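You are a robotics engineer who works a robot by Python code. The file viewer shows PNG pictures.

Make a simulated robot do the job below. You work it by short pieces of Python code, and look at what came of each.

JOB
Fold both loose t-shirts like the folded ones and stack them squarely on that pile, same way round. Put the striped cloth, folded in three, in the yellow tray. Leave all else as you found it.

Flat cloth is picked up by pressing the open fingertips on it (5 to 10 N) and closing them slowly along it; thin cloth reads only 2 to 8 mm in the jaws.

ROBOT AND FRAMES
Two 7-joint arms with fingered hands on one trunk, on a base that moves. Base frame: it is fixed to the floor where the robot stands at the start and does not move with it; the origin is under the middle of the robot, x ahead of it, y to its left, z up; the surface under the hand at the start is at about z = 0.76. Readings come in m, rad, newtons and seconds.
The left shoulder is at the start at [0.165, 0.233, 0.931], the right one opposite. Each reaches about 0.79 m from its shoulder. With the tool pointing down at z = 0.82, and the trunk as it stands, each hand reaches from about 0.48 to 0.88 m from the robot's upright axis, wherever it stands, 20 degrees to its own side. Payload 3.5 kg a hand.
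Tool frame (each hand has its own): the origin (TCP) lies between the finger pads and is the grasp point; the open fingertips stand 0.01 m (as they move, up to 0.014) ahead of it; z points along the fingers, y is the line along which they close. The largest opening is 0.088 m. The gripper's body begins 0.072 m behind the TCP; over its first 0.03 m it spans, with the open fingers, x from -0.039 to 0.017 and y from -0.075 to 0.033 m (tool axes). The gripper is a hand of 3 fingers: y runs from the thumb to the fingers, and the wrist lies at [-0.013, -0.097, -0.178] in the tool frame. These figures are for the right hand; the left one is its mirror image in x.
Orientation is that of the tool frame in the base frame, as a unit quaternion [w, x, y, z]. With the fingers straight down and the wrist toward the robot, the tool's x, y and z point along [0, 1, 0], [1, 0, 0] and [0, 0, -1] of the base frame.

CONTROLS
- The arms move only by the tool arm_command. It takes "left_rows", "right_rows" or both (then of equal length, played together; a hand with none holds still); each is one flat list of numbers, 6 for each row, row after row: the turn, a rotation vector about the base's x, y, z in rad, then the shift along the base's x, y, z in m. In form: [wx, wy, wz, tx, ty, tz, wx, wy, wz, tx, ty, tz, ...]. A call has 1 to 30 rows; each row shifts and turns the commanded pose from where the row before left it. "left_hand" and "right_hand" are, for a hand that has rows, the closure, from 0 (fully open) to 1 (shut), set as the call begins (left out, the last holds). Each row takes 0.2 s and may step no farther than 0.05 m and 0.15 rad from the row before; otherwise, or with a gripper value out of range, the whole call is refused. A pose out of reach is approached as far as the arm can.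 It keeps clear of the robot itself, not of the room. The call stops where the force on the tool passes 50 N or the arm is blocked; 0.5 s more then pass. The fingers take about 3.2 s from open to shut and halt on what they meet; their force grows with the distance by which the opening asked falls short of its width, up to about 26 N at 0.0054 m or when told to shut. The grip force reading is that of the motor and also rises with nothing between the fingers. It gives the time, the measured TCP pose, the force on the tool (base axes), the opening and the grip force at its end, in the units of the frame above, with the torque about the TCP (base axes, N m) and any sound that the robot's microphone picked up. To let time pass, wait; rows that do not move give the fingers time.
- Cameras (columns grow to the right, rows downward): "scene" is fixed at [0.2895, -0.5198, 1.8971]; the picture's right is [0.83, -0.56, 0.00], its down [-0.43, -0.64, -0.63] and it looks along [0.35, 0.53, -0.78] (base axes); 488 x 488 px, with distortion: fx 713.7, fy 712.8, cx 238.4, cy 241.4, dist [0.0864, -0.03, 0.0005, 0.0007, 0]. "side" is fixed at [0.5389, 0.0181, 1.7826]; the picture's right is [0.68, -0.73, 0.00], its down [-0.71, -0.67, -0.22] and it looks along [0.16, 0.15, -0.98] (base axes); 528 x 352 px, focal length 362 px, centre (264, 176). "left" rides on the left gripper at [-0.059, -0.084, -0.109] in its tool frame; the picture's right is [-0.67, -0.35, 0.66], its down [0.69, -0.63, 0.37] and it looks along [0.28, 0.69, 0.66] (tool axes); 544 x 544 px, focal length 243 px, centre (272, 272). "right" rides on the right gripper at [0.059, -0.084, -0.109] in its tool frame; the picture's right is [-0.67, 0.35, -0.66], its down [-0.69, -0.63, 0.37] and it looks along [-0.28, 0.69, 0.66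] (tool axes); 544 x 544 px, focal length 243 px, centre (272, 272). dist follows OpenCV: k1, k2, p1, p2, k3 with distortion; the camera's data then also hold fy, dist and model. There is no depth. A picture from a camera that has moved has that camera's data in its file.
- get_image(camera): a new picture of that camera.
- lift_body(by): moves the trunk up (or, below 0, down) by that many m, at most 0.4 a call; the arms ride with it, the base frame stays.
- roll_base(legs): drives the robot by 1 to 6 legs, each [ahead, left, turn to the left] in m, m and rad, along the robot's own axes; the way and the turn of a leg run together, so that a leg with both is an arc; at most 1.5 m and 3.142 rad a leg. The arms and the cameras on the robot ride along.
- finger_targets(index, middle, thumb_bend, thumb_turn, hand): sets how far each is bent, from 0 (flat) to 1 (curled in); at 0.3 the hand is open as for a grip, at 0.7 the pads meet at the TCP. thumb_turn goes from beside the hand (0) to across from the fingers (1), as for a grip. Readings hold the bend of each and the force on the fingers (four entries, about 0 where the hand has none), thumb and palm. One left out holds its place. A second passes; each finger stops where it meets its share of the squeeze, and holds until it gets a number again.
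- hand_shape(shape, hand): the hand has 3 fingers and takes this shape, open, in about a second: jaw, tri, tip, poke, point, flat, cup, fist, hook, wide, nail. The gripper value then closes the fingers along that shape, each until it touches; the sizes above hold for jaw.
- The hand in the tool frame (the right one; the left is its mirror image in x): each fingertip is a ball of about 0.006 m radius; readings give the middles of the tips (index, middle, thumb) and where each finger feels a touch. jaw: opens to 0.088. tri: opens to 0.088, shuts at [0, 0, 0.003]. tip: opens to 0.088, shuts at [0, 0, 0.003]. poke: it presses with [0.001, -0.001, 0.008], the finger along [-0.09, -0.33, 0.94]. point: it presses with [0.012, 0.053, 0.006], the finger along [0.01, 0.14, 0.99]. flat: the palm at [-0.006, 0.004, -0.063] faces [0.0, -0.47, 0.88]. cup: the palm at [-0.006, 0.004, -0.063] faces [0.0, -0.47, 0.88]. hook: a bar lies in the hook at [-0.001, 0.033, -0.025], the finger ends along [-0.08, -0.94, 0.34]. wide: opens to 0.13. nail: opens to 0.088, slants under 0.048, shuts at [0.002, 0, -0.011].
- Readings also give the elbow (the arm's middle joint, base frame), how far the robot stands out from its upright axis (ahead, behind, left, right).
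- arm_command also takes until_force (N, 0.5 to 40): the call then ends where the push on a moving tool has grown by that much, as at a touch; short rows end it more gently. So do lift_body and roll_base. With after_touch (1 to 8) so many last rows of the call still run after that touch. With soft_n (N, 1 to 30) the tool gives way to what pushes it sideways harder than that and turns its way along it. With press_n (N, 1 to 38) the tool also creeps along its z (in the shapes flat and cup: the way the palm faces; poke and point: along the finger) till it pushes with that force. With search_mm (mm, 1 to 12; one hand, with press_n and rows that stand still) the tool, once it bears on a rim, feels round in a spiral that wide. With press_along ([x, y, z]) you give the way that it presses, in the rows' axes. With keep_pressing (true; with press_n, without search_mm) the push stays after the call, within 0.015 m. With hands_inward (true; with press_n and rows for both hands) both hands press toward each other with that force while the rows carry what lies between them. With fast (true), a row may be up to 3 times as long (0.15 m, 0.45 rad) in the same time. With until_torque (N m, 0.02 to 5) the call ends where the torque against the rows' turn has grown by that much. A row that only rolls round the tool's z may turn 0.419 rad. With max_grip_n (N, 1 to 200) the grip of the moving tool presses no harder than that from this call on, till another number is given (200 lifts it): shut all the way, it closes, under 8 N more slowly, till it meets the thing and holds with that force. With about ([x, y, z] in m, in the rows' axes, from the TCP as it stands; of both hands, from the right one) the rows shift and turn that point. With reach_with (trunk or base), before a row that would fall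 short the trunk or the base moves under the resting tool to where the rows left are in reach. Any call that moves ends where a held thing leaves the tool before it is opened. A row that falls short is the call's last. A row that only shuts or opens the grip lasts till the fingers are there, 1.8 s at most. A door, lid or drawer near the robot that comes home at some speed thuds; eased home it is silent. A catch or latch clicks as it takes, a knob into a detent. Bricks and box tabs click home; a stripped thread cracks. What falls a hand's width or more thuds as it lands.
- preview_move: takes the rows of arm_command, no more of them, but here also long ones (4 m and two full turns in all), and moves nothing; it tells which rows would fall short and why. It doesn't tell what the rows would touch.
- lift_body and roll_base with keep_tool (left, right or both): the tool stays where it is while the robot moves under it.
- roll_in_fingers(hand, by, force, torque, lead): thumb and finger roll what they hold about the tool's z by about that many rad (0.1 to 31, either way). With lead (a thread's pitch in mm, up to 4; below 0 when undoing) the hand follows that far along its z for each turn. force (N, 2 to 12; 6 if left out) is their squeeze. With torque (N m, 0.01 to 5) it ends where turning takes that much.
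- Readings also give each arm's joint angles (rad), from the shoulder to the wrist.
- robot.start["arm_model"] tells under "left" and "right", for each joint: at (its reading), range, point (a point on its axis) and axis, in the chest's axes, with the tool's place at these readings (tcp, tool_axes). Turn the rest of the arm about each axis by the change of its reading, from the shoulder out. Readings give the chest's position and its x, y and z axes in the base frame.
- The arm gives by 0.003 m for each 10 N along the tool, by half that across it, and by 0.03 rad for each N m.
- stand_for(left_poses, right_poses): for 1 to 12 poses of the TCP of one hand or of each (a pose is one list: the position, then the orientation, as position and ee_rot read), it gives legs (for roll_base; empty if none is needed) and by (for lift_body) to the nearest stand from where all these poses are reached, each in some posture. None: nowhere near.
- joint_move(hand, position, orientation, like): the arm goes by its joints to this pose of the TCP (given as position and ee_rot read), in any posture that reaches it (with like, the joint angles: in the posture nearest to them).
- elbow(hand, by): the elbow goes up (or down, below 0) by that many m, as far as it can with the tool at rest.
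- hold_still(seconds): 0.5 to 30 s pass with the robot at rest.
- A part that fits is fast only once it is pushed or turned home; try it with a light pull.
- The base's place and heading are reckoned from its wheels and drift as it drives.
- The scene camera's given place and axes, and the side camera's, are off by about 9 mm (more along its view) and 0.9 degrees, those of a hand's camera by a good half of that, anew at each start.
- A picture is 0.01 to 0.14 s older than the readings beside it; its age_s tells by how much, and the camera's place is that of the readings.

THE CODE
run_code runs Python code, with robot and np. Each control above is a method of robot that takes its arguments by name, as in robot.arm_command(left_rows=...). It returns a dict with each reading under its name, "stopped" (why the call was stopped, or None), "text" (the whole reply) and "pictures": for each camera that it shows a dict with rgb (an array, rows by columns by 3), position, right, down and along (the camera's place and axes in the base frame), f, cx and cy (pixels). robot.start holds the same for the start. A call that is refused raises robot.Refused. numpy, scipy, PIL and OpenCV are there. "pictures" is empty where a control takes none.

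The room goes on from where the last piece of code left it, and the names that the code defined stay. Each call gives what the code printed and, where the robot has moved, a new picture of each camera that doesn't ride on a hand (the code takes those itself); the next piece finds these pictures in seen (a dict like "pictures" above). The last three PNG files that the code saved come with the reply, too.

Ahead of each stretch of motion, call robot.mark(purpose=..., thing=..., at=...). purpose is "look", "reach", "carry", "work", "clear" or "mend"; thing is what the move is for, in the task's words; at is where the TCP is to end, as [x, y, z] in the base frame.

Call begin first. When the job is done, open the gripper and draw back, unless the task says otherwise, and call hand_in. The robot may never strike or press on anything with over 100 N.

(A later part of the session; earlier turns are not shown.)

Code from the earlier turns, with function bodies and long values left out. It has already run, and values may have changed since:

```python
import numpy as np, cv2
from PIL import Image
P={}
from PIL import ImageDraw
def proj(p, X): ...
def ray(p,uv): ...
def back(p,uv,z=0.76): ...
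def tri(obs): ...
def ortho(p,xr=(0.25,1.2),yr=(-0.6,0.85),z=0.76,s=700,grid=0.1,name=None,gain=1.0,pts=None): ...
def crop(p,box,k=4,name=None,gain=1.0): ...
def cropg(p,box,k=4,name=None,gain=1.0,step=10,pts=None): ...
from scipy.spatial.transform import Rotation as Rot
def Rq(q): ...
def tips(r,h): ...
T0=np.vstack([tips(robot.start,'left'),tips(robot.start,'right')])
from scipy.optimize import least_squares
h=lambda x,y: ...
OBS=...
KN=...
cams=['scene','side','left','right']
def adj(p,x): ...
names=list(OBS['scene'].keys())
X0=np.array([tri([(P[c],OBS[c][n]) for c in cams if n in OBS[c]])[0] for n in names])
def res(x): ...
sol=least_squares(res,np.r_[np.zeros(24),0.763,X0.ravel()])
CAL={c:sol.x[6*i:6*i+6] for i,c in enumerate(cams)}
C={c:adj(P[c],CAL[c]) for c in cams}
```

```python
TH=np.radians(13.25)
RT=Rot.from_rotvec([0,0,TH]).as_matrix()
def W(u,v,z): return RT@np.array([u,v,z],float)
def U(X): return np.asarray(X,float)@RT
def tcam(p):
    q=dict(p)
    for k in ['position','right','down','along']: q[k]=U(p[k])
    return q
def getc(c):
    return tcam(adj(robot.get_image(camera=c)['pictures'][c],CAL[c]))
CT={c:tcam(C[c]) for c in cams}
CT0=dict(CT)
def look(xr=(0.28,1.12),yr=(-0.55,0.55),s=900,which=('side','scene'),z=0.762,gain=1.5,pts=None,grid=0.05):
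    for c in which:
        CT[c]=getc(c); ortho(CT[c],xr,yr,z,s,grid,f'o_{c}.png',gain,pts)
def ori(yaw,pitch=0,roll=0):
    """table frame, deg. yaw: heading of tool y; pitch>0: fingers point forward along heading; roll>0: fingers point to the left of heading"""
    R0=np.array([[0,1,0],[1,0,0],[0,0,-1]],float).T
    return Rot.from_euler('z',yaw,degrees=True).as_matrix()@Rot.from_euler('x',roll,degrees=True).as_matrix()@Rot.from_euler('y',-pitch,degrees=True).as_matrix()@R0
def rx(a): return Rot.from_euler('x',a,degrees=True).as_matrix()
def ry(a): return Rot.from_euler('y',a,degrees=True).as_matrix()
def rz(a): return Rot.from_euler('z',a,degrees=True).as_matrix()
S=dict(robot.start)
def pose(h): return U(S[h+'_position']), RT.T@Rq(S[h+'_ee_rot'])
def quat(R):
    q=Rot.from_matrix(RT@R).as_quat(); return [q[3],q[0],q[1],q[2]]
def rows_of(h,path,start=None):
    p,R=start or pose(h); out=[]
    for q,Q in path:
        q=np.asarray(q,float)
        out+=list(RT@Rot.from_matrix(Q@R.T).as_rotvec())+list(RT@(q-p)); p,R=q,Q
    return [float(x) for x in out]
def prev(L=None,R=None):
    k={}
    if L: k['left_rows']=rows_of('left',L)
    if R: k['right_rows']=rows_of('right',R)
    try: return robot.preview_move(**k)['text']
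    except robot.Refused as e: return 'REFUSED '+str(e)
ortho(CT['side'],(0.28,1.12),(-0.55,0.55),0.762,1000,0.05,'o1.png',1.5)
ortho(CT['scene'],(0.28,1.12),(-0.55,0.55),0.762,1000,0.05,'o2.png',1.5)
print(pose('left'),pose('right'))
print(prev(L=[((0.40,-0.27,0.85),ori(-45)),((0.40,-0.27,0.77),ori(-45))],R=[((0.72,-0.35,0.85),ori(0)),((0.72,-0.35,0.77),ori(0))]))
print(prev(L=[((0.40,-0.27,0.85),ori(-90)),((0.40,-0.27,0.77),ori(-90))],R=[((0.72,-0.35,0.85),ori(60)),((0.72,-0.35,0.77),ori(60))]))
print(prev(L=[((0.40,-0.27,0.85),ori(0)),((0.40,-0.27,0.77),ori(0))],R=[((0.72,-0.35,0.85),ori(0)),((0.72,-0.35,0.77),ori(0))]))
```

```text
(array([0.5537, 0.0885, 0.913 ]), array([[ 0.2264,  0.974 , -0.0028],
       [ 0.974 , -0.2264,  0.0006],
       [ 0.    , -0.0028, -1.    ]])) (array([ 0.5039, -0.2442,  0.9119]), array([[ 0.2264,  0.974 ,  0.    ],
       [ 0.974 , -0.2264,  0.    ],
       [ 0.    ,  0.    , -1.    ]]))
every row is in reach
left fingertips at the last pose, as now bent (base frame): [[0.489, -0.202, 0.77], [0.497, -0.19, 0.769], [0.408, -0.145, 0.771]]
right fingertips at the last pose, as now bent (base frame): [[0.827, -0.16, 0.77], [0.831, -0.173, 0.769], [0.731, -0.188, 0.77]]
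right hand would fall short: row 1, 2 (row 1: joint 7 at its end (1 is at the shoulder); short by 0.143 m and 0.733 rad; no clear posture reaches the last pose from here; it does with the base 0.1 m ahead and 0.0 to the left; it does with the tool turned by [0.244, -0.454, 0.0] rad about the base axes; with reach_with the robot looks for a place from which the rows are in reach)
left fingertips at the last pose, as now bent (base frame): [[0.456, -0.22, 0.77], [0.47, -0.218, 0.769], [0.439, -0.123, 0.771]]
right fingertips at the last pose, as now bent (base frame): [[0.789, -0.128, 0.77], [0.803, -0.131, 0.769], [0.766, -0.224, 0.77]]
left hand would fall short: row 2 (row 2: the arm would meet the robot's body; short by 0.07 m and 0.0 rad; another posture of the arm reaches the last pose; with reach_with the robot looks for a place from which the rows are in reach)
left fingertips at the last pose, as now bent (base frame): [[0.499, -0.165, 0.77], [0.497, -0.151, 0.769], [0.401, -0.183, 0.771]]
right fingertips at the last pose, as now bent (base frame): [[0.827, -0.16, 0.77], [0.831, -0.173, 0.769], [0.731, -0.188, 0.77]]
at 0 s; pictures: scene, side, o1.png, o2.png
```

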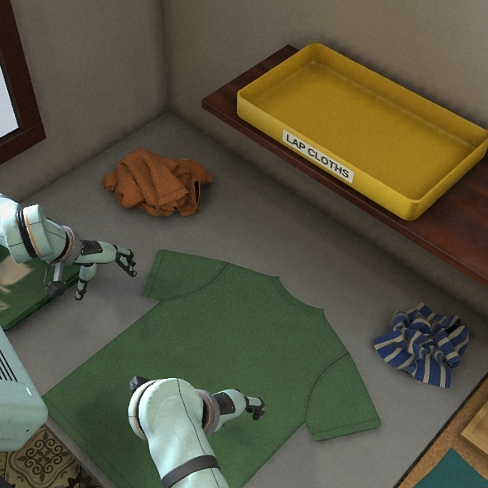

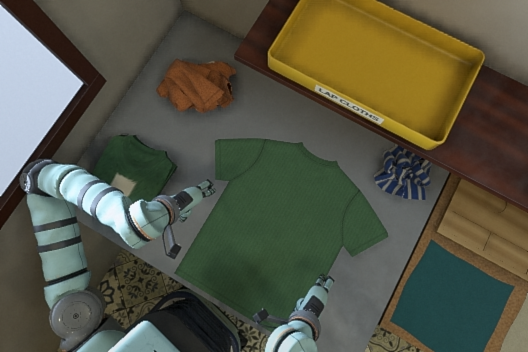

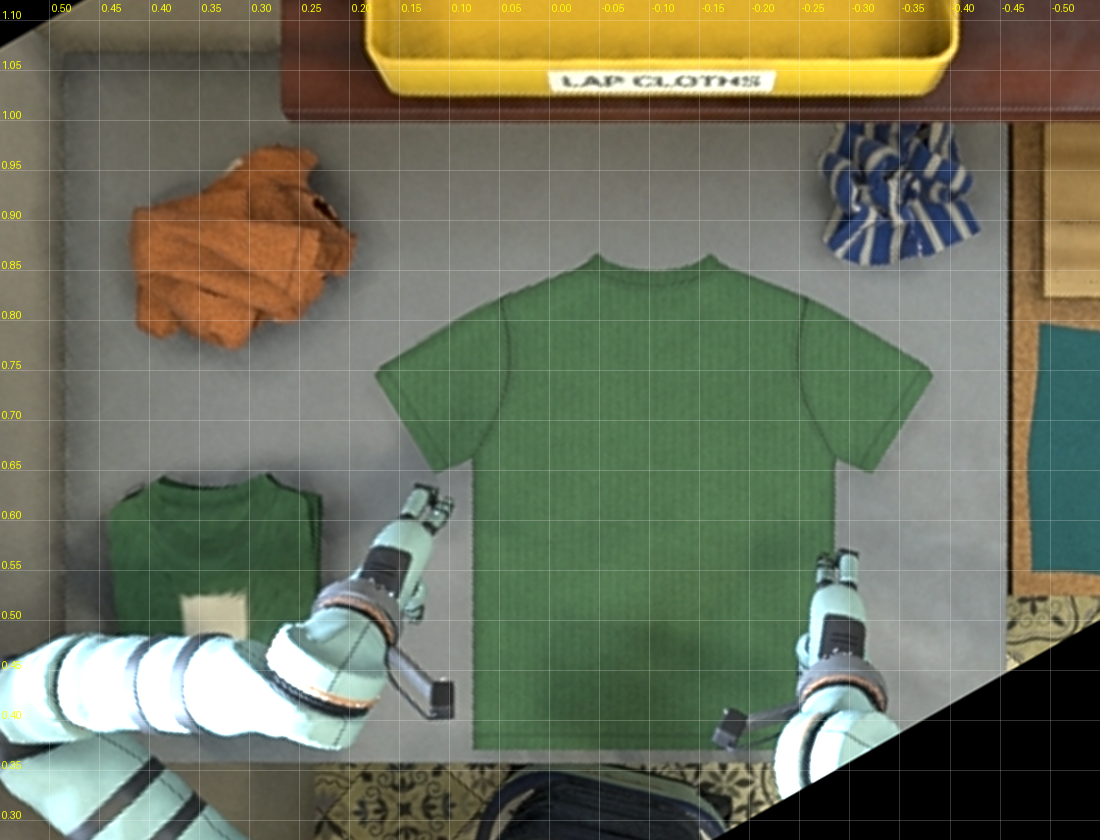

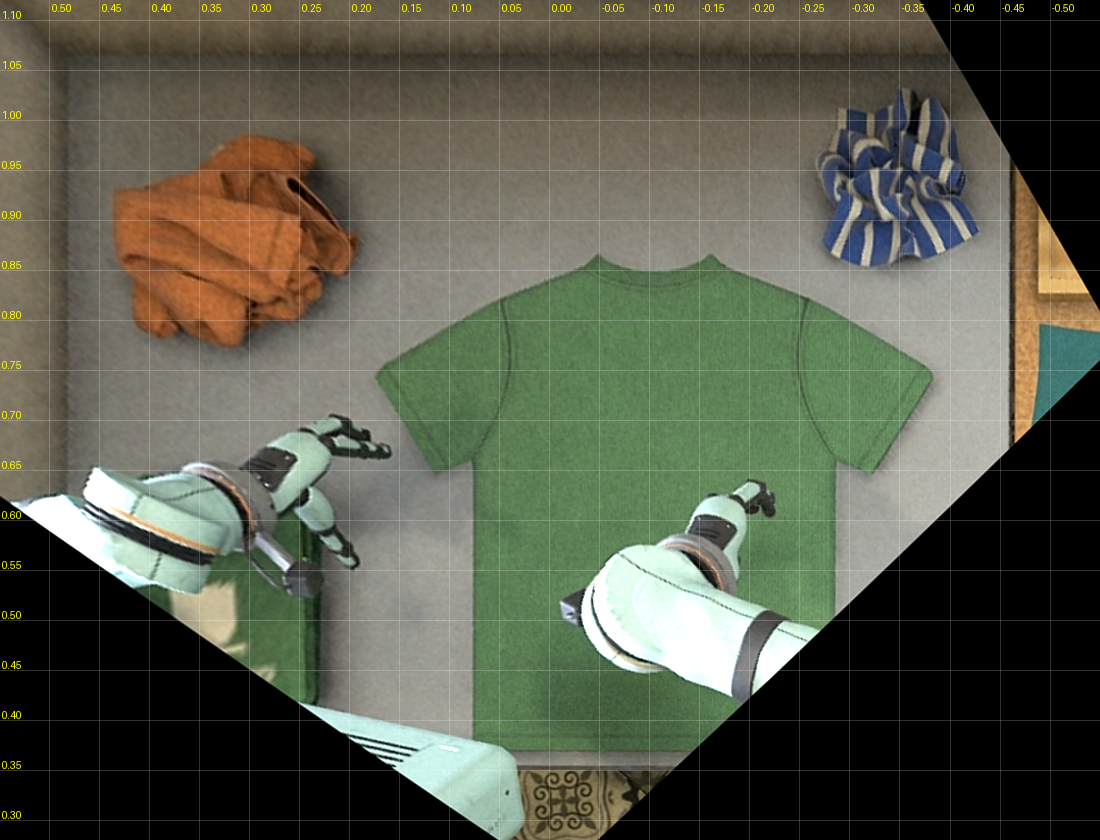

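```python
cropg(CT['scene'],(0,230,110,345),9,'c1.png',2.5,20)
cropg(CT['left'],(150,385,350,544),6,'c2.png',3.0,20)
cropg(CT['scene'],(90,135,230,230),9,'c3.png',1.8,20)
```

```text
at 0 s; pictures: c1.png, c2.png, c3.png
```

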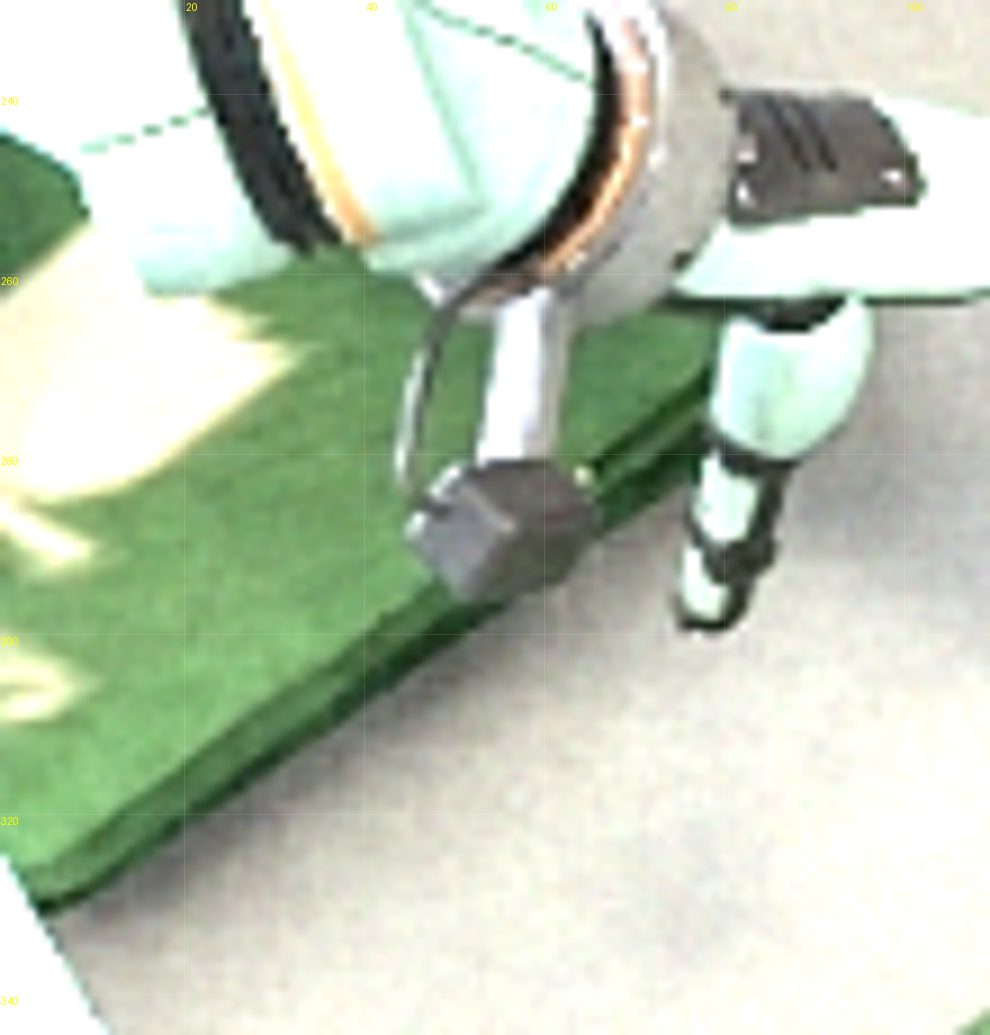

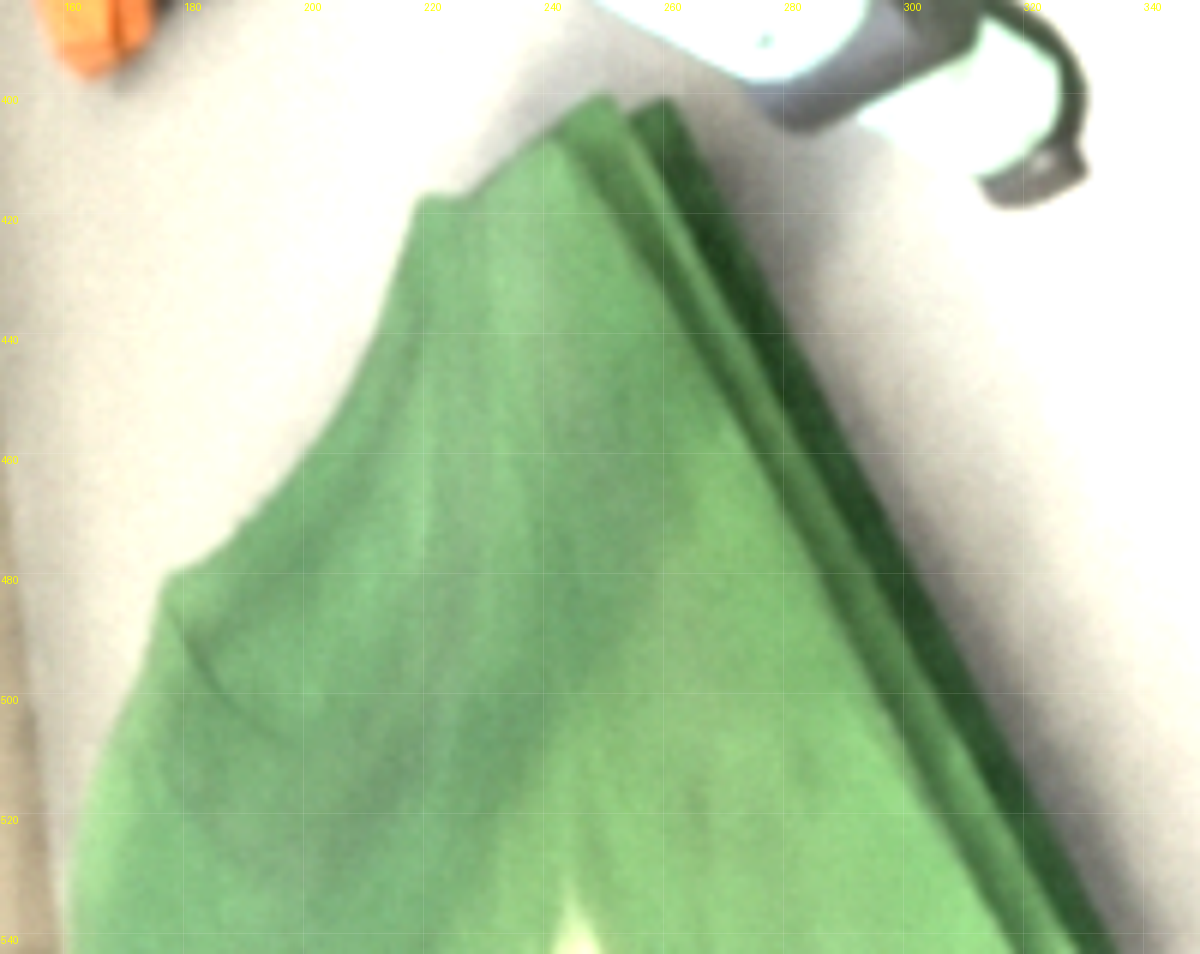

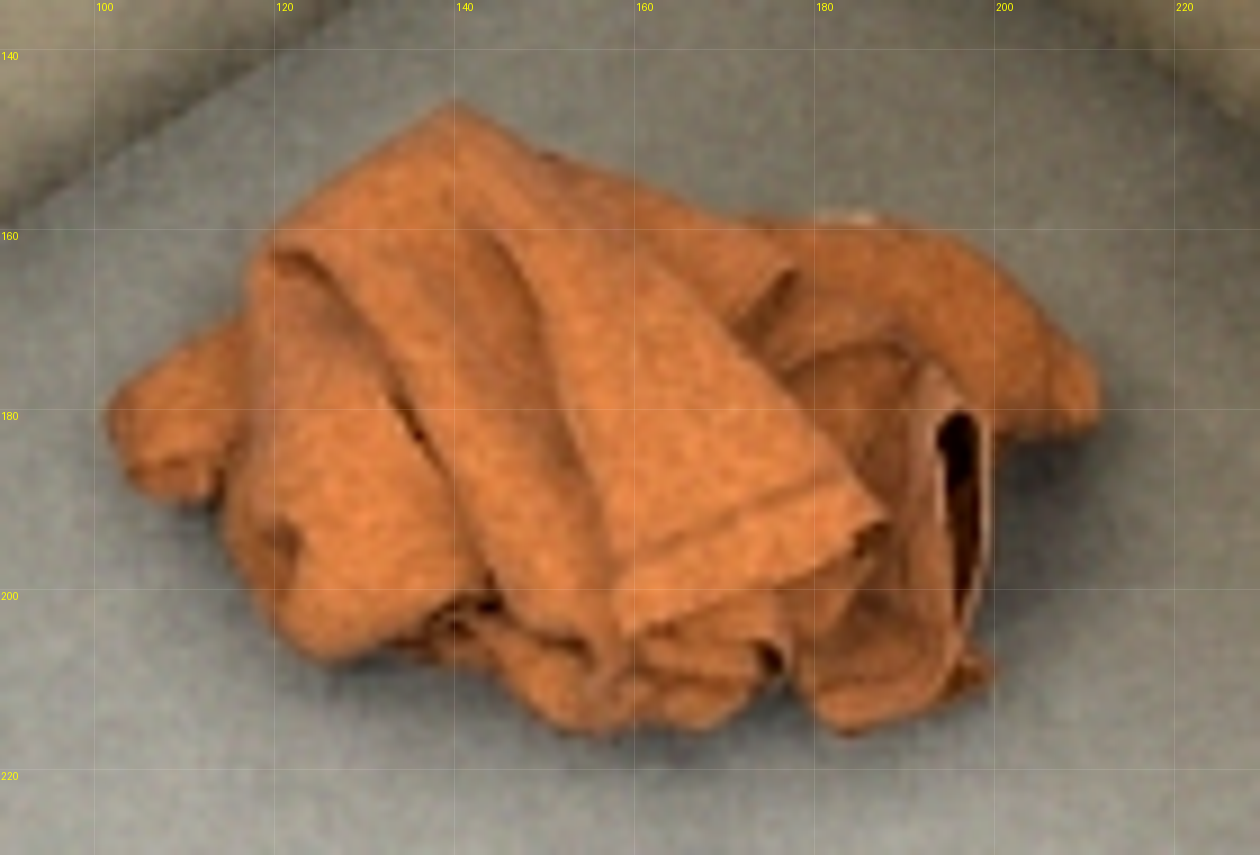

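```python
from scipy.interpolate import PchipInterpolator
from scipy.spatial.transform import Slerp
print('window corner',tri([(CT0['scene'],(46,138)),(CT0['side'],(106,80))]))
print('shelf',U([0.7881,0.3245,1.1172]))
def interp(starts,ways,step=0.04,rstep=0.13,nmin=1):
    hs=list(ways); K=len(ways[hs[0]]); ns=[]
    for k in range(K):
        n=nmin
        for h in hs:
            a=starts[h] if k==0 else ways[h][k-1]; b=ways[h][k]
            st=step[k] if isinstance(step,(list,tuple)) else step
            n=max(n,np.linalg.norm(np.array(b[0])-a[0])/st, Rot.from_matrix(b[1]@a[1].T).magnitude()/rstep)
        ns.append(int(np.ceil(n-1e-6)))
    while True:
        t=np.r_[0,np.cumsum(ns)]; tt=np.arange(1,t[-1]+1); out={}; bad=None
        for h in hs:
            ps=np.array([starts[h][0]]+[w[0] for w in ways[h]],float)
            pp=PchipInterpolator(t,ps)(tt)
            RR=Slerp(t,Rot.from_matrix([starts[h][1]]+[w[1] for w in ways[h]]))(tt).as_matrix()
            d=np.linalg.norm(np.diff(np.vstack([ps[0],pp]),axis=0),axis=1)
            if d.max()>0.0495: bad=int(np.searchsorted(t,d.argmax()+1))-1
            out[h]=list(zip(pp,RR))
        if bad is None: return out
        ns[bad]+=1
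def show(r=None):
    r=r or S
    s=f"t={r['time']:.1f} stopped={r['stopped']}"
    for h in ['left','right']:
        s+=f"\n {h}: p={U(r[h+'_position'])} F={np.round(U(r[h+'_force']),1)} w={r[h+'_width']:.4f} g={r[h+'_grip_force']} ff={r[h+'_finger forces']} elb={np.round(U(r[h+'_elbow']),3)} q={np.round(r[h+'_joint angles'],2)}"
    extra=[l for l in r['text'].split('\n') if not any(l.startswith(k) for k in ['time','left_','right_','trunk','robot x','stands','chest'])]
    print(s,extra if extra else '')
def upd(r):
    S.update({k:v for k,v in r.items() if k!='pictures'}); return r
def go(L=None,R=None,lh=None,rh=None,step=0.04,rstep=0.13,nmin=1,hold=0,dry=False,quiet=False,**kw):
    ways={h:w for h,w in (('left',L),('right',R)) if w}
    starts={h:pose(h) for h in ways}
    paths=interp(starts,ways,step,rstep,nmin)
    rows={h:rows_of(h,paths[h],starts[h])+[0.0]*6*hold for h in ways}
    n=len(next(iter(rows.values())))//6
    if dry:
        sub={h:paths[h][::-1][::int(np.ceil(len(paths[h])/30))][::-1] for h in ways}
        t=prev(sub.get('left'),sub.get('right')); print(n,'rows:',' | '.join(l for l in t.split('\n') if 'fingertips at' not in l)); return
    for i in range(0,n,30):
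        k={h+'_rows':rows[h][6*i:6*i+180] for h in ways}
        if i==0:
            if lh is not None: k['left_hand']=float(lh)
            if rh is not None: k['right_hand']=float(rh)
        r=upd(robot.arm_command(**k,**kw))
        if r['stopped']: break
    if not quiet or r['stopped']: show(r)
    return r
def pv(L=None,R=None):
    t=prev(L,R); print(' | '.join(l for l in t.split('\n') if 'fingertips at' not in l))
def mark(purpose,thing,at): robot.mark(purpose=purpose,thing=thing,at=[float(x) for x in W(*at)])
def clos(w): return float(np.clip(1-w/0.088,0,1))
for yl in (-60,-80):
  for yr_ in (0,-20):
    pv(L=[((0.39,-0.27,0.83),ori(yl)),((0.39,-0.27,0.77),ori(yl)),((0.39,-0.21,0.84),ori(yl,15)),((0.39,-0.14,0.785),ori(yl,30))],
       R=[((0.735,-0.355,0.83),ori(yr_)),((0.735,-0.355,0.77),ori(yr_)),((0.735,-0.21,0.89),rx(-20)@ori(yr_)),((0.735,-0.06,0.785),rx(-45)@ori(yr_))])
print(rx(-45)@ori(0))
```

```text
window corner (array([0.7156, 0.4667, 0.9019]), [np.float64(0.0009418592141657075), np.float64(0.0009418592141656699)])
shelf [0.8415 0.1352 1.1172]
left hand would fall short: row 4 (row 4: joint 4 at its end (1 is at the shoulder); short by 0.031 m and 0.087 rad; the last pose is in reach with the trunk moved by 0.05 m; with reach_with the robot looks for a place from which the rows are in reach) | right hand would fall short: row 1, 4 (row 1: joint 7 at its end (1 is at the shoulder); short by 0.008 m and 0.0 rad; no clear posture reaches the last pose from here; it does with the base 0.071 m ahead and 0.071 to the left; it does with the tool turned by [0.419, -0.175, 0.262] rad about the base axes; with reach_with the robot looks for a place from which the rows are in reach)
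left hand would fall short: row 4 (row 4: joint 4 at its end (1 is at the shoulder); short by 0.031 m and 0.087 rad; the last pose is in reach with the trunk moved by 0.05 m; with reach_with the robot looks for a place from which the rows are in reach) | right hand would fall short: row 4 (row 4: the arm would meet the robot's body; short by 0.114 m and 0.262 rad; no clear posture reaches the last pose from here; it does with the base 0.071 m ahead and 0.071 to the left; it does with the tool turned by [0.297, -0.279, 0.332] rad about the base axes; with reach_with the robot looks for a place from which the rows are in reach)
right hand would fall short: row 1, 4 (row 1: joint 7 at its end (1 is at the shoulder); short by 0.008 m and 0.0 rad; no clear posture reaches the last pose from here; it does with the base 0.071 m ahead and 0.071 to the left; it does with the tool turned by [0.419, -0.175, 0.262] rad about the base axes; with reach_with the robot looks for a place from which the rows are in reach)
right hand would fall short: row 4 (row 4: the arm would meet the robot's body; short by 0.114 m and 0.262 rad; no clear posture reaches the last pose from here; it does with the base 0.071 m ahead and 0.071 to the left; it does with the tool turned by [0.297, -0.279, 0.332] rad about the base axes; with reach_with the robot looks for a place from which the rows are in reach)
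[[ 0.      1.      0.    ]
 [ 0.7071  0.     -0.7071]
 [-0.7071  0.     -0.7071]]
at 0 s; pictures: scene, side
```

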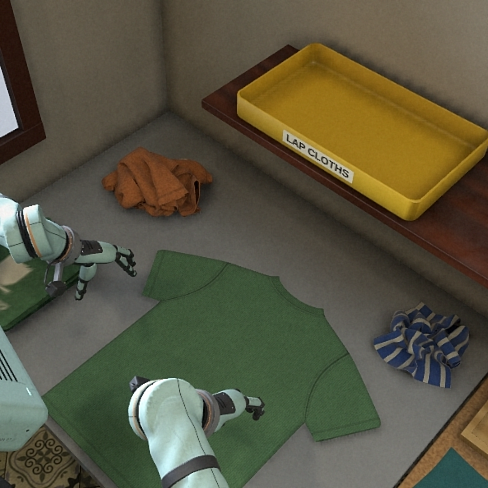

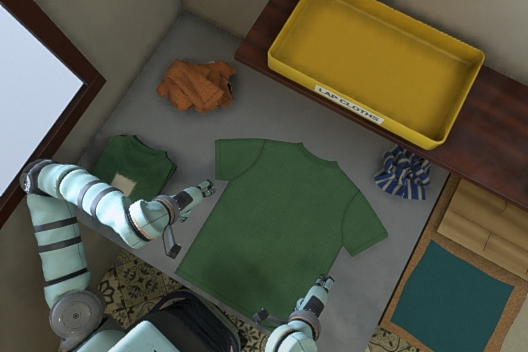

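```python
AM=robot.start['arm_model']
def rodr(a,t):
    K=np.array([[0,-a[2],a[1]],[a[2],0,-a[0]],[-a[1],a[0],0]]); return np.eye(3)+np.sin(t)*K+(1-np.cos(t))*K@K
AMN={h:{k:np.array(v,float) for k,v in AM[h].items()} for h in AM}
for h in AMN: AMN[h]['axis']/=np.linalg.norm(AMN[h]['axis'],axis=1)[:,None]
def chest(r=None):
    r=r or S; return U(r['chest position']), RT.T@np.array(r['chest axes']).T
def fk(h,q,ch):
    m=AMN[h]; p,R=ch[0].copy(),ch[1].copy(); pts=[];axs=[]
    for i in range(7):
        pt=p+R@m['point'][i]; ax=R@m['axis'][i]; pts.append(pt); axs.append(ax)
        Q=rodr(ax,q[i]-m['at'][i]); R=Q@R; p=pt+Q@(p-pt)
    return p+R@m['tcp'], R@m['tool_axes'].T, np.array(pts), np.array(axs)
def ik(h,P_,R_,q0,ch,it=60):
    q=np.array(q0,float); lo,hi=AMN[h]['range'].T; lo=lo+0.04; hi=hi-0.04
    for _ in range(it):
        p,R,pts,axs=fk(h,q,ch)
        e=np.r_[P_-p,0.3*cv2.Rodrigues(R_@R.T)[0].ravel()]
        if np.linalg.norm(e)<5e-4: break
        J=np.vstack([np.cross(axs,p-pts).T,0.3*axs.T])
        dq=J.T@np.linalg.solve(J@J.T+1e-3*np.eye(6),e)
        blk=((q<=lo)&(dq<0))|((q>=hi)&(dq>0))
        if blk.any():
            J[:,blk]=0; dq=J.T@np.linalg.solve(J@J.T+1e-3*np.eye(6),e)
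        dq*=min(1,0.4/np.abs(dq).max())
        q=np.clip(q+dq,lo,hi)
    return q,np.linalg.norm(e),pts
ch=chest()
for h in ['left','right']:
    print(fk(h,S[h+'_joint angles'],ch)[0],pose(h)[0]); print(fk(h,S[h+'_joint angles'],ch)[2])
def yawrange(h,p,ch,pitch=0,roll=0):
    s=''
    out={}
    for sgn in (1,-1):
        q=np.array(S[h+'_joint angles'])
        for y in range(0,181,15):
            q,e,pts=ik(h,np.array(p),ori(sgn*y,pitch,roll),q,ch); out[sgn*y]=e<2e-3
    return [y for y in sorted(out) if out[y]]
for h,p in [('right',(0.735,-0.355,0.77)),('right',(0.735,-0.06,0.77)),('left',(0.39,-0.27,0.77)),('left',(0.39,-0.14,0.77)),('left',(0.735,0.147,0.77)),('left',(0.735,-0.147,0.77)),('right',(0.39,0.07,0.77)),('right',(0.55,-0.1,0.77)),('left',(0.55,-0.1,0.77))]:
    print(h,p,yawrange(h,p,ch))
```

```text
[0.5489 0.0892 0.9166] [0.5537 0.0885 0.913 ]
[[0.1735 0.1369 0.9178]
 [0.2142 0.1889 0.9307]
 [0.2731 0.2556 0.9464]
 [0.4272 0.3929 0.998 ]
 [0.4539 0.3099 1.0381]
 [0.4571 0.1238 1.0942]
 [0.4894 0.1162 1.0504]]
[ 0.4991 -0.2435  0.9156] [ 0.5039 -0.2442  0.9119]
[[ 0.0941 -0.1999  0.9178]
 [ 0.1074 -0.2621  0.9403]
 [ 0.1494 -0.3347  0.9738]
 [ 0.2694 -0.4872  1.0608]
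 [ 0.3273 -0.4133  1.0806]
 [ 0.4011 -0.2339  1.093 ]
 [ 0.4335 -0.2413  1.0492]]
right (0.735, -0.355, 0.77) [-75, -60, -45, -30, -15, 0]
right (0.735, -0.06, 0.77) [-30, -15, 0, 15]
left (0.39, -0.27, 0.77) [-180, -165, -150, -135, -120, -105, -90, -75, -60, -45, -30, -15, 0, 15, 30]
left (0.39, -0.14, 0.77) [-180, -165, -150, -135, -120, -105, -90, -75, -60, -45, -30, -15, 0]
left (0.735, 0.147, 0.77) [-120, -105, -90, -75, -60, -45, -30, -15, 0, 15, 30, 45, 60, 75, 90]
left (0.735, -0.147, 0.77) [-90, -75, -60, -45, -30, -15, 0, 15, 30]
right (0.39, 0.07, 0.77) [-180, -165, -150, -135, -120, -105, -90, -75, -60, -45, -30, -15, 0, 15, 30, 45, 60, 75, 120, 135, 150, 165, 180]
right (0.55, -0.1, 0.77) [-180, -165, -150, -135, -120, -105, -90, -75, -60, -45, -30, -15, 0, 15, 30, 45, 90, 105, 120, 135, 150, 165, 180]
left (0.55, -0.1, 0.77) [-165, -150, -135, -120, -105, -90, -75, -60, -45, -30, -15, 0, 15, 30, 45, 60]
at 0 s; pictures: none, as the robot has not moved
```

```python
rng=np.random.default_rng(0)
def allik(h,p,R,ch,n=40):
    lo,hi=AMN[h]['range'].T; sols=[]
    for _ in range(n):
        q0=rng.uniform(lo,hi); q0[:4]=np.array(S[h+'_joint angles'][:4])+rng.normal(0,.4,4)
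        q,e,pts=ik(h,np.array(p),R,q0,ch)
        if e<1e-3: sols.append((q,pts[3]))
    return sols
for y in (-45,0,45,90):
    print('yaw',y)
    s=allik('right',(0.6,-0.25,0.77),ori(y),ch,25)
    for q,el in sorted(s,key=lambda a:(np.sign(a[0][5]),a[1][2]))[::2]: print('  ',np.round(q,2),np.round(el,2))
print(robot.stand_for(left_poses=[list(W(0.39,-0.27,0.77))+quat(ori(-75)),list(W(0.39,-0.14,0.78))+quat(ori(-75,30))],right_poses=[list(W(0.735,-0.355,0.77))+quat(ori(0)),list(W(0.735,-0.06,0.785))+quat(rx(-35)@ori(0))]))
```

```text
yaw -45
   [ 1.32 -0.24  0.16  1.72  0.21 -2.5   1.41] [ 0.33 -0.18  0.74]
   [ 1.99  0.88 -1.37  1.75  1.75 -2.08  2.55] [ 0.36 -0.43  0.97]
   [ 2.13  0.89 -1.56  1.75  1.76 -1.91  2.52] [ 0.36 -0.42  1.  ]
   [ 2.26  0.88 -1.74  1.75  1.77 -1.75  2.49] [ 0.36 -0.41  1.03]
   [ 2.79  0.55 -2.53  1.73  1.96 -0.96  2.28] [ 0.33 -0.29  1.14]
   [ 1.31 -0.06 -0.02  1.72  1.33  2.82  2.48] [ 0.34 -0.23  0.73]
   [ 1.66  0.73 -0.9   1.74  2.82  2.57 -2.57] [ 0.36 -0.42  0.87]
   [ 2.17  0.89 -1.62  1.75 -2.55  1.86 -1.81] [ 0.36 -0.42  1.01]
   [ 2.36  0.86 -1.88  1.75 -2.33  1.63 -1.65] [ 0.35 -0.4   1.05]
   [ 2.57  0.77 -2.17  1.74 -2.07  1.35 -1.5 ] [ 0.35 -0.36  1.1 ]
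yaw 0
   [ 1.54  0.93 -0.79  1.86  1.46 -1.78  1.45] [ 0.32 -0.47  0.87]
   [ 1.81  1.07 -1.18  1.87  1.48 -1.48  1.48] [ 0.32 -0.48  0.94]
   [ 2.03  1.11 -1.49  1.87  1.49 -1.27  1.5 ] [ 0.32 -0.48  0.99]
   [ 2.35  1.08 -1.91  1.87  1.49 -0.99  1.53] [ 0.31 -0.45  1.05]
   [ 2.76  0.81 -2.53  1.85  1.47 -0.47  1.6 ] [ 0.31 -0.37  1.14]
   [ 1.26  0.4  -0.2   1.84  2.66  2.37  2.66] [ 0.33 -0.36  0.74]
   [ 1.78  1.06 -1.15  1.87 -2.53  1.5  -2.53] [ 0.32 -0.48  0.93]
   [ 2.32  1.09 -1.87  1.87 -2.2   1.02 -2.16] [ 0.31 -0.46  1.05]
   [ 2.76  0.81 -2.53  1.85 -1.91  0.47 -1.77] [ 0.31 -0.37  1.14]
yaw 45
   [ 1.52  0.98 -0.75  1.65  1.85 -1.44  0.32] [ 0.31 -0.48  0.87]
   [ 1.67  1.08 -1.    1.66  1.91 -1.23  0.26] [ 0.31 -0.49  0.91]
   [ 2.5  -0.32  2.24  1.66 -0.53 -1.87 -1.25] [ 0.36 -0.11  1.  ]
   [ 2.57  0.99 -2.37  1.65  2.82 -0.45 -0.58] [ 0.31 -0.42  1.09]
   [ 1.68 -0.36  1.01  1.66  1.53  2.82  0.59] [ 0.36 -0.15  0.81]
   [ 1.91  1.15 -1.36  1.67 -1.66  0.99  2.77] [ 0.3  -0.49  0.97]
   [ 2.17  1.16 -1.75  1.67 -1.38  0.77  2.76] [ 0.31 -0.48  1.02]
   [ 2.43  1.08 -2.13  1.66 -0.98  0.56  2.61] [ 0.31 -0.45  1.06]
   [ 2.45  1.07 -2.16  1.66 -0.93  0.54  2.58] [ 0.31 -0.45  1.07]
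yaw 90
   [ 1.53  0.66 -0.44  1.22  2.31 -2.15 -0.29] [ 0.35 -0.41  0.84]
   [ 1.76  0.9  -1.03  1.23  2.54 -1.68 -0.61] [ 0.35 -0.45  0.91]
   [ 1.99  0.97 -1.46  1.24  2.76 -1.45 -0.82] [ 0.34 -0.45  0.97]
   [ 2.44  0.82 -2.36  1.23 -2.8  -1.23 -1.36] [ 0.35 -0.39  1.06]
   [ 2.47  0.79 -2.44  1.23 -2.71 -1.23 -1.41] [ 0.35 -0.38  1.07]
   [ 2.48  0.78 -2.46  1.23 -2.69 -1.24 -1.42] [ 0.35 -0.38  1.07]
   [ 2.51  0.75 -2.53  1.23 -2.61 -1.24 -1.47] [ 0.36 -0.37  1.07]
   [ 1.81  0.93 -1.13  1.23 -1.52  1.62  1.52] [ 0.35 -0.45  0.93]
   [ 2.06  0.97 -1.6   1.24 -1.09  1.39  1.45] [ 0.34 -0.45  0.98]
   [ 2.27  0.93 -1.99  1.23 -0.72  1.28  1.31] [ 0.35 -0.42  1.03]
   [ 2.41  0.85 -2.28  1.23 -0.42  1.23  1.15] [ 0.35 -0.4   1.06]
   [ 2.5   0.77 -2.5   1.23 -0.19  1.24  1.01] [ 0.36 -0.37  1.07]
{'stopped': None, 'text': 'legs: [[0.075, 0.0, 0.0], [0.0, 0.0, 0.262]]\nby: 0.0', 'legs': [[0.075, 0.0, 0.0], [0.0, 0.0, 0.262]], 'by': 0.0, 'pictures': {}}
at 0 s; pictures: scene, side
```

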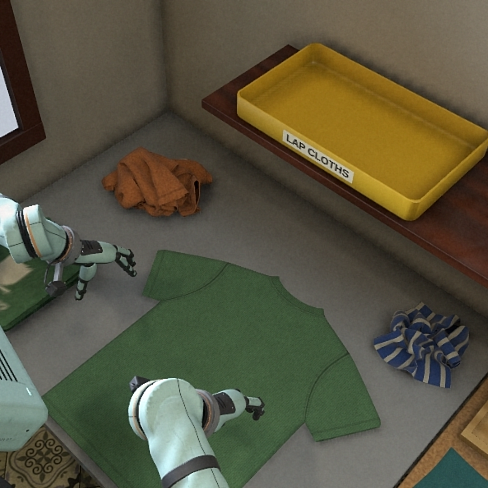

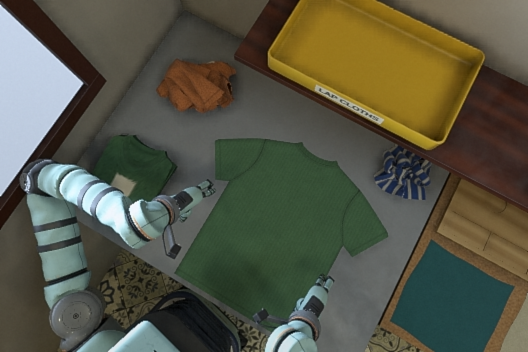

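```python
def sweep(h,p,q0,ch,ys,pitch=0):
    q=np.array(q0)
    for y in ys:
        q,e,pts=ik(h,np.array(p),ori(y,pitch),q,ch); print('  ',y,np.round(q,2),round(e,3),np.round(pts[3],2))
print('left'); sweep('left',(0.58,0.08,0.77),S['left_joint angles'],ch,range(0,-136,-22)); sweep('left',(0.58,0.08,0.77),S['left_joint angles'],ch,range(0,91,22))
qB=[2.03,1.11,-1.49,1.87,1.49,-1.27,1.5]
print('right B'); sweep('right',(0.56,-0.25,0.77),qB,ch,range(0,136,22)); sweep('right',(0.56,-0.25,0.77),qB,ch,range(0,-91,-22))
for y in (0,-45,-90):
    print('left yaw',y)
    s=allik('left',(0.58,0.08,0.77),ori(y),ch,25)
    for q,el in sorted(s,key=lambda a:(np.sign(a[0][5]),a[1][2]))[::2]: print('  ',np.round(q,2),np.round(el,2))
```

```text
left
   0 [ 1.52  1.35 -0.9   2.32  1.63 -1.98  2.17] 0.0 [0.45 0.38 0.93]
   -22 [ 1.35  1.44 -0.73  2.3   1.54 -1.6   1.56] 0.0 [0.43 0.41 0.92]
   -44 [ 1.23  1.49 -0.63  2.22  1.65 -1.3   0.94] 0.0 [0.41 0.42 0.92]
   -66 [ 1.2   1.47 -0.58  2.09  1.94 -1.22  0.33] 0.0 [0.41 0.42 0.91]
   -88 [ 1.23  1.39 -0.58  1.94  2.25 -1.39 -0.13] 0.0 [0.42 0.41 0.9 ]
   -110 [ 1.32  1.29 -0.62  1.77  2.51 -1.67 -0.43] 0.0 [0.44 0.38 0.89]
   -132 [ 1.43  1.19 -0.71  1.63  2.73 -1.99 -0.62] 0.0 [0.47 0.35 0.89]
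   0 [ 1.52  1.35 -0.9   2.32  1.63 -1.98  2.17] 0.0 [0.45 0.38 0.93]
   22 [ 1.73  1.26 -1.12  2.26  1.89 -2.32  2.79] 0.0 [0.47 0.34 0.95]
   44 [ 2.64  1.05 -2.22  2.13  1.98 -1.67  2.96] 0.0 [0.45 0.25 1.11]
   66 [ 2.82  0.77 -2.53  1.93  2.33 -1.45  2.96] 0.011 [0.43 0.17 1.15]
   88 [ 2.72  0.74 -2.53  1.66  2.67 -1.62  2.96] 0.056 [0.45 0.17 1.13]
right B
   0 [ 2.04  1.2  -1.5   2.05  1.47 -1.31  1.61] 0.0 [ 0.3  -0.49  1.  ]
   22 [ 1.97  1.26 -1.44  1.99  1.58 -1.04  0.99] 0.0 [ 0.28 -0.51  0.99]
   44 [ 1.92  1.26 -1.39  1.87  1.92 -0.95  0.29] 0.0 [ 0.28 -0.51  0.98]
   66 [ 1.85  1.2  -1.3   1.69  2.3  -1.12 -0.28] 0.0 [ 0.29 -0.5   0.96]
   88 [ 1.84  1.09 -1.25  1.5   2.58 -1.43 -0.64] 0.0 [ 0.32 -0.48  0.95]
   110 [ 1.87  0.96 -1.24  1.3   2.79 -1.79 -0.86] 0.0 [ 0.34 -0.45  0.94]
   132 [ 1.7   0.73 -0.82  1.16  2.82 -2.42 -0.71] 0.013 [ 0.37 -0.41  0.88]
   0 [ 2.04  1.2  -1.5   2.05  1.47 -1.31  1.61] 0.0 [ 0.3  -0.49  1.  ]
   -22 [ 2.14  1.09 -1.58  2.03  1.56 -1.61  2.15] 0.0 [ 0.32 -0.47  1.01]
   -44 [ 2.24  0.96 -1.69  1.94  1.79 -1.85  2.61] 0.0 [ 0.34 -0.43  1.03]
   -66 [ 2.35  0.83 -1.83  1.79  2.06 -1.95  2.96] 0.0 [ 0.36 -0.39  1.05]
   -88 [ 2.67  0.54 -2.34  1.59  2.45 -1.61  2.96] 0.0 [ 0.35 -0.29  1.11]
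left yaw 0
   [ 1.19 -0.34  0.44  2.3   0.44 -2.7   0.79] [0.34 0.02 0.71]
   [ 1.15  1.   -0.38  2.3   1.8  -2.58  2.27] [0.45 0.34 0.81]
   [ 1.7   1.41 -1.12  2.32  1.6  -1.84  2.17] [0.45 0.38 0.96]
   [-0.47  2.46  0.91  2.19  1.53 -1.23  2.09] [0.4  0.34 1.08]
   [ 1.16 -0.28  0.39  2.3   1.23  2.82  1.58] [0.34 0.03 0.7 ]
   [ 1.51  1.34 -0.89  2.32 -2.82  1.99 -2.29] [0.45 0.38 0.92]
   [ 1.71  1.41 -1.14  2.32 -2.71  1.84 -2.13] [0.45 0.38 0.96]
   [-0.34  2.53  0.75  2.19 -2.23  1.12 -1.65] [0.4  0.32 1.1 ]
   [-0.33  2.53  0.74  2.19 -2.23  1.12 -1.65] [0.4  0.32 1.1 ]
left yaw -45
   [ 0.95  0.92 -0.04  2.2   1.76 -2.07  1.01] [0.41 0.35 0.77]
   [ 1.09  1.38 -0.42  2.21  1.68 -1.45  0.93] [0.41 0.42 0.88]
   [ 1.66  1.62 -1.16  2.23  1.62 -1.04  0.89] [0.4  0.42 0.98]
   [ 1.71  1.63 -1.21  2.24  1.61 -1.02  0.89] [0.4  0.42 0.98]
   [0.97 0.53 0.17 2.2  2.82 2.67 2.08] [0.41 0.26 0.7 ]
   [ 0.97  1.1  -0.15  2.2  -2.57  1.83  2.96] [0.41 0.38 0.81]
   [ 1.22  1.48 -0.61  2.22 -2.21  1.3  -2.96] [0.41 0.42 0.92]
   [ 1.4   1.57 -0.85  2.23 -2.14  1.17 -2.88] [0.41 0.42 0.95]
   [ 2.79  1.49 -2.52  2.22 -1.95  0.55 -2.51] [0.4  0.38 1.09]
   [-0.11  2.51  0.36  2.12 -1.53  0.31 -2.61] [0.37 0.33 1.12]
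left yaw -90
   [ 1.04  0.69  0.12  1.91  2.35 -2.5   0.45] [0.43 0.29 0.74]
   [ 1.05  1.06 -0.16  1.91  2.22 -1.88  0.1 ] [0.43 0.37 0.81]
   [ 1.44  1.49 -0.87  1.93  2.33 -1.24 -0.28] [0.42 0.41 0.94]
   [ 1.65  1.55 -1.15  1.94  2.38 -1.12 -0.38] [0.42 0.41 0.97]
   [ 1.89  1.57 -1.46  1.94  2.43 -1.02 -0.47] [0.42 0.4  0.99]
   [-0.61  2.35  0.9   1.78  2.82 -0.85 -0.84] [0.4  0.37 1.05]
   [ 1.79  1.56 -1.33  1.94 -1.3   1.06  2.14] [0.42 0.4  0.98]
   [ 2.44  1.52 -2.15  1.94 -0.94  0.82  1.98] [0.42 0.38 1.05]
at 0 s; pictures: none, as the robot has not moved
```

```python
def base(r=None):
    r=r or S; x,y,hd=r['robot x, y, heading']; p=U([x,y,0]); return p[0],p[1],np.degrees(hd-TH)
def leg_to(u,v,hdeg):
    u0,v0,h0=base(); th=np.radians(hdeg-h0); d=np.array([u-u0,v-v0,0])
    d=rz(-(h0+np.degrees(th)/2))@d
    k=1 if abs(th)<1e-6 else (th/2)/np.sin(th/2)
    return [float(d[0]*k),float(d[1]*k),float(th)]
mark('reach','green t-shirt',(0.55,-0.22,0.91))
r=upd(robot.roll_base(legs=[leg_to(0.0,-0.104,0)])); show(); print(base(),chest(),S['stands out'])
look(which=('side',))
CT['left']=getc('left'); CT['right']=getc('right')
ortho(CT['left'],(0.28,1.12),(-0.55,0.55),0.762,900,0.05,'o_left.png',1.7)
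ortho(CT['right'],(0.28,1.12),(-0.55,0.55),0.762,900,0.05,'o_right.png',1.5)
```

```text
t=1.6 stopped=None
 left: p=[0.5178 0.1096 0.9133] F=[1.3 0.5 0.3] w=0.0878 g=0.0 ff=[0.0, 0.1, 0.0, 0.0, 0.0, 0.0] elb=[0.324 0.377 0.998] q=[ 1.82  1.51 -0.71  2.27  2.14 -2.04  1.88]
 right: p=[ 0.5476 -0.2259  0.9116] F=[-0.3 -1.   0.4] w=0.0878 g=0.0 ff=[0.0, 0.1, 0.0, 0.1, 0.0, 0.1] elb=[ 0.376 -0.516  1.061] q=[ 2.32  1.27 -1.3   2.14 -2.29  1.84 -2.33] 
(np.float64(0.0007039211574103112), np.float64(-0.10608541132033258), np.float64(0.5009870831397574)) (array([ 0.1067, -0.1049,  0.9335]), array([[ 0.8979, -0.0042,  0.4401],
       [ 0.0039,  1.    ,  0.0016],
       [-0.4401,  0.0003,  0.8979]])) [0.61, 0.25, 0.55, 0.47]
at 2 s; pictures: scene, side, o_side.png, o_left.png, o_right.png
```

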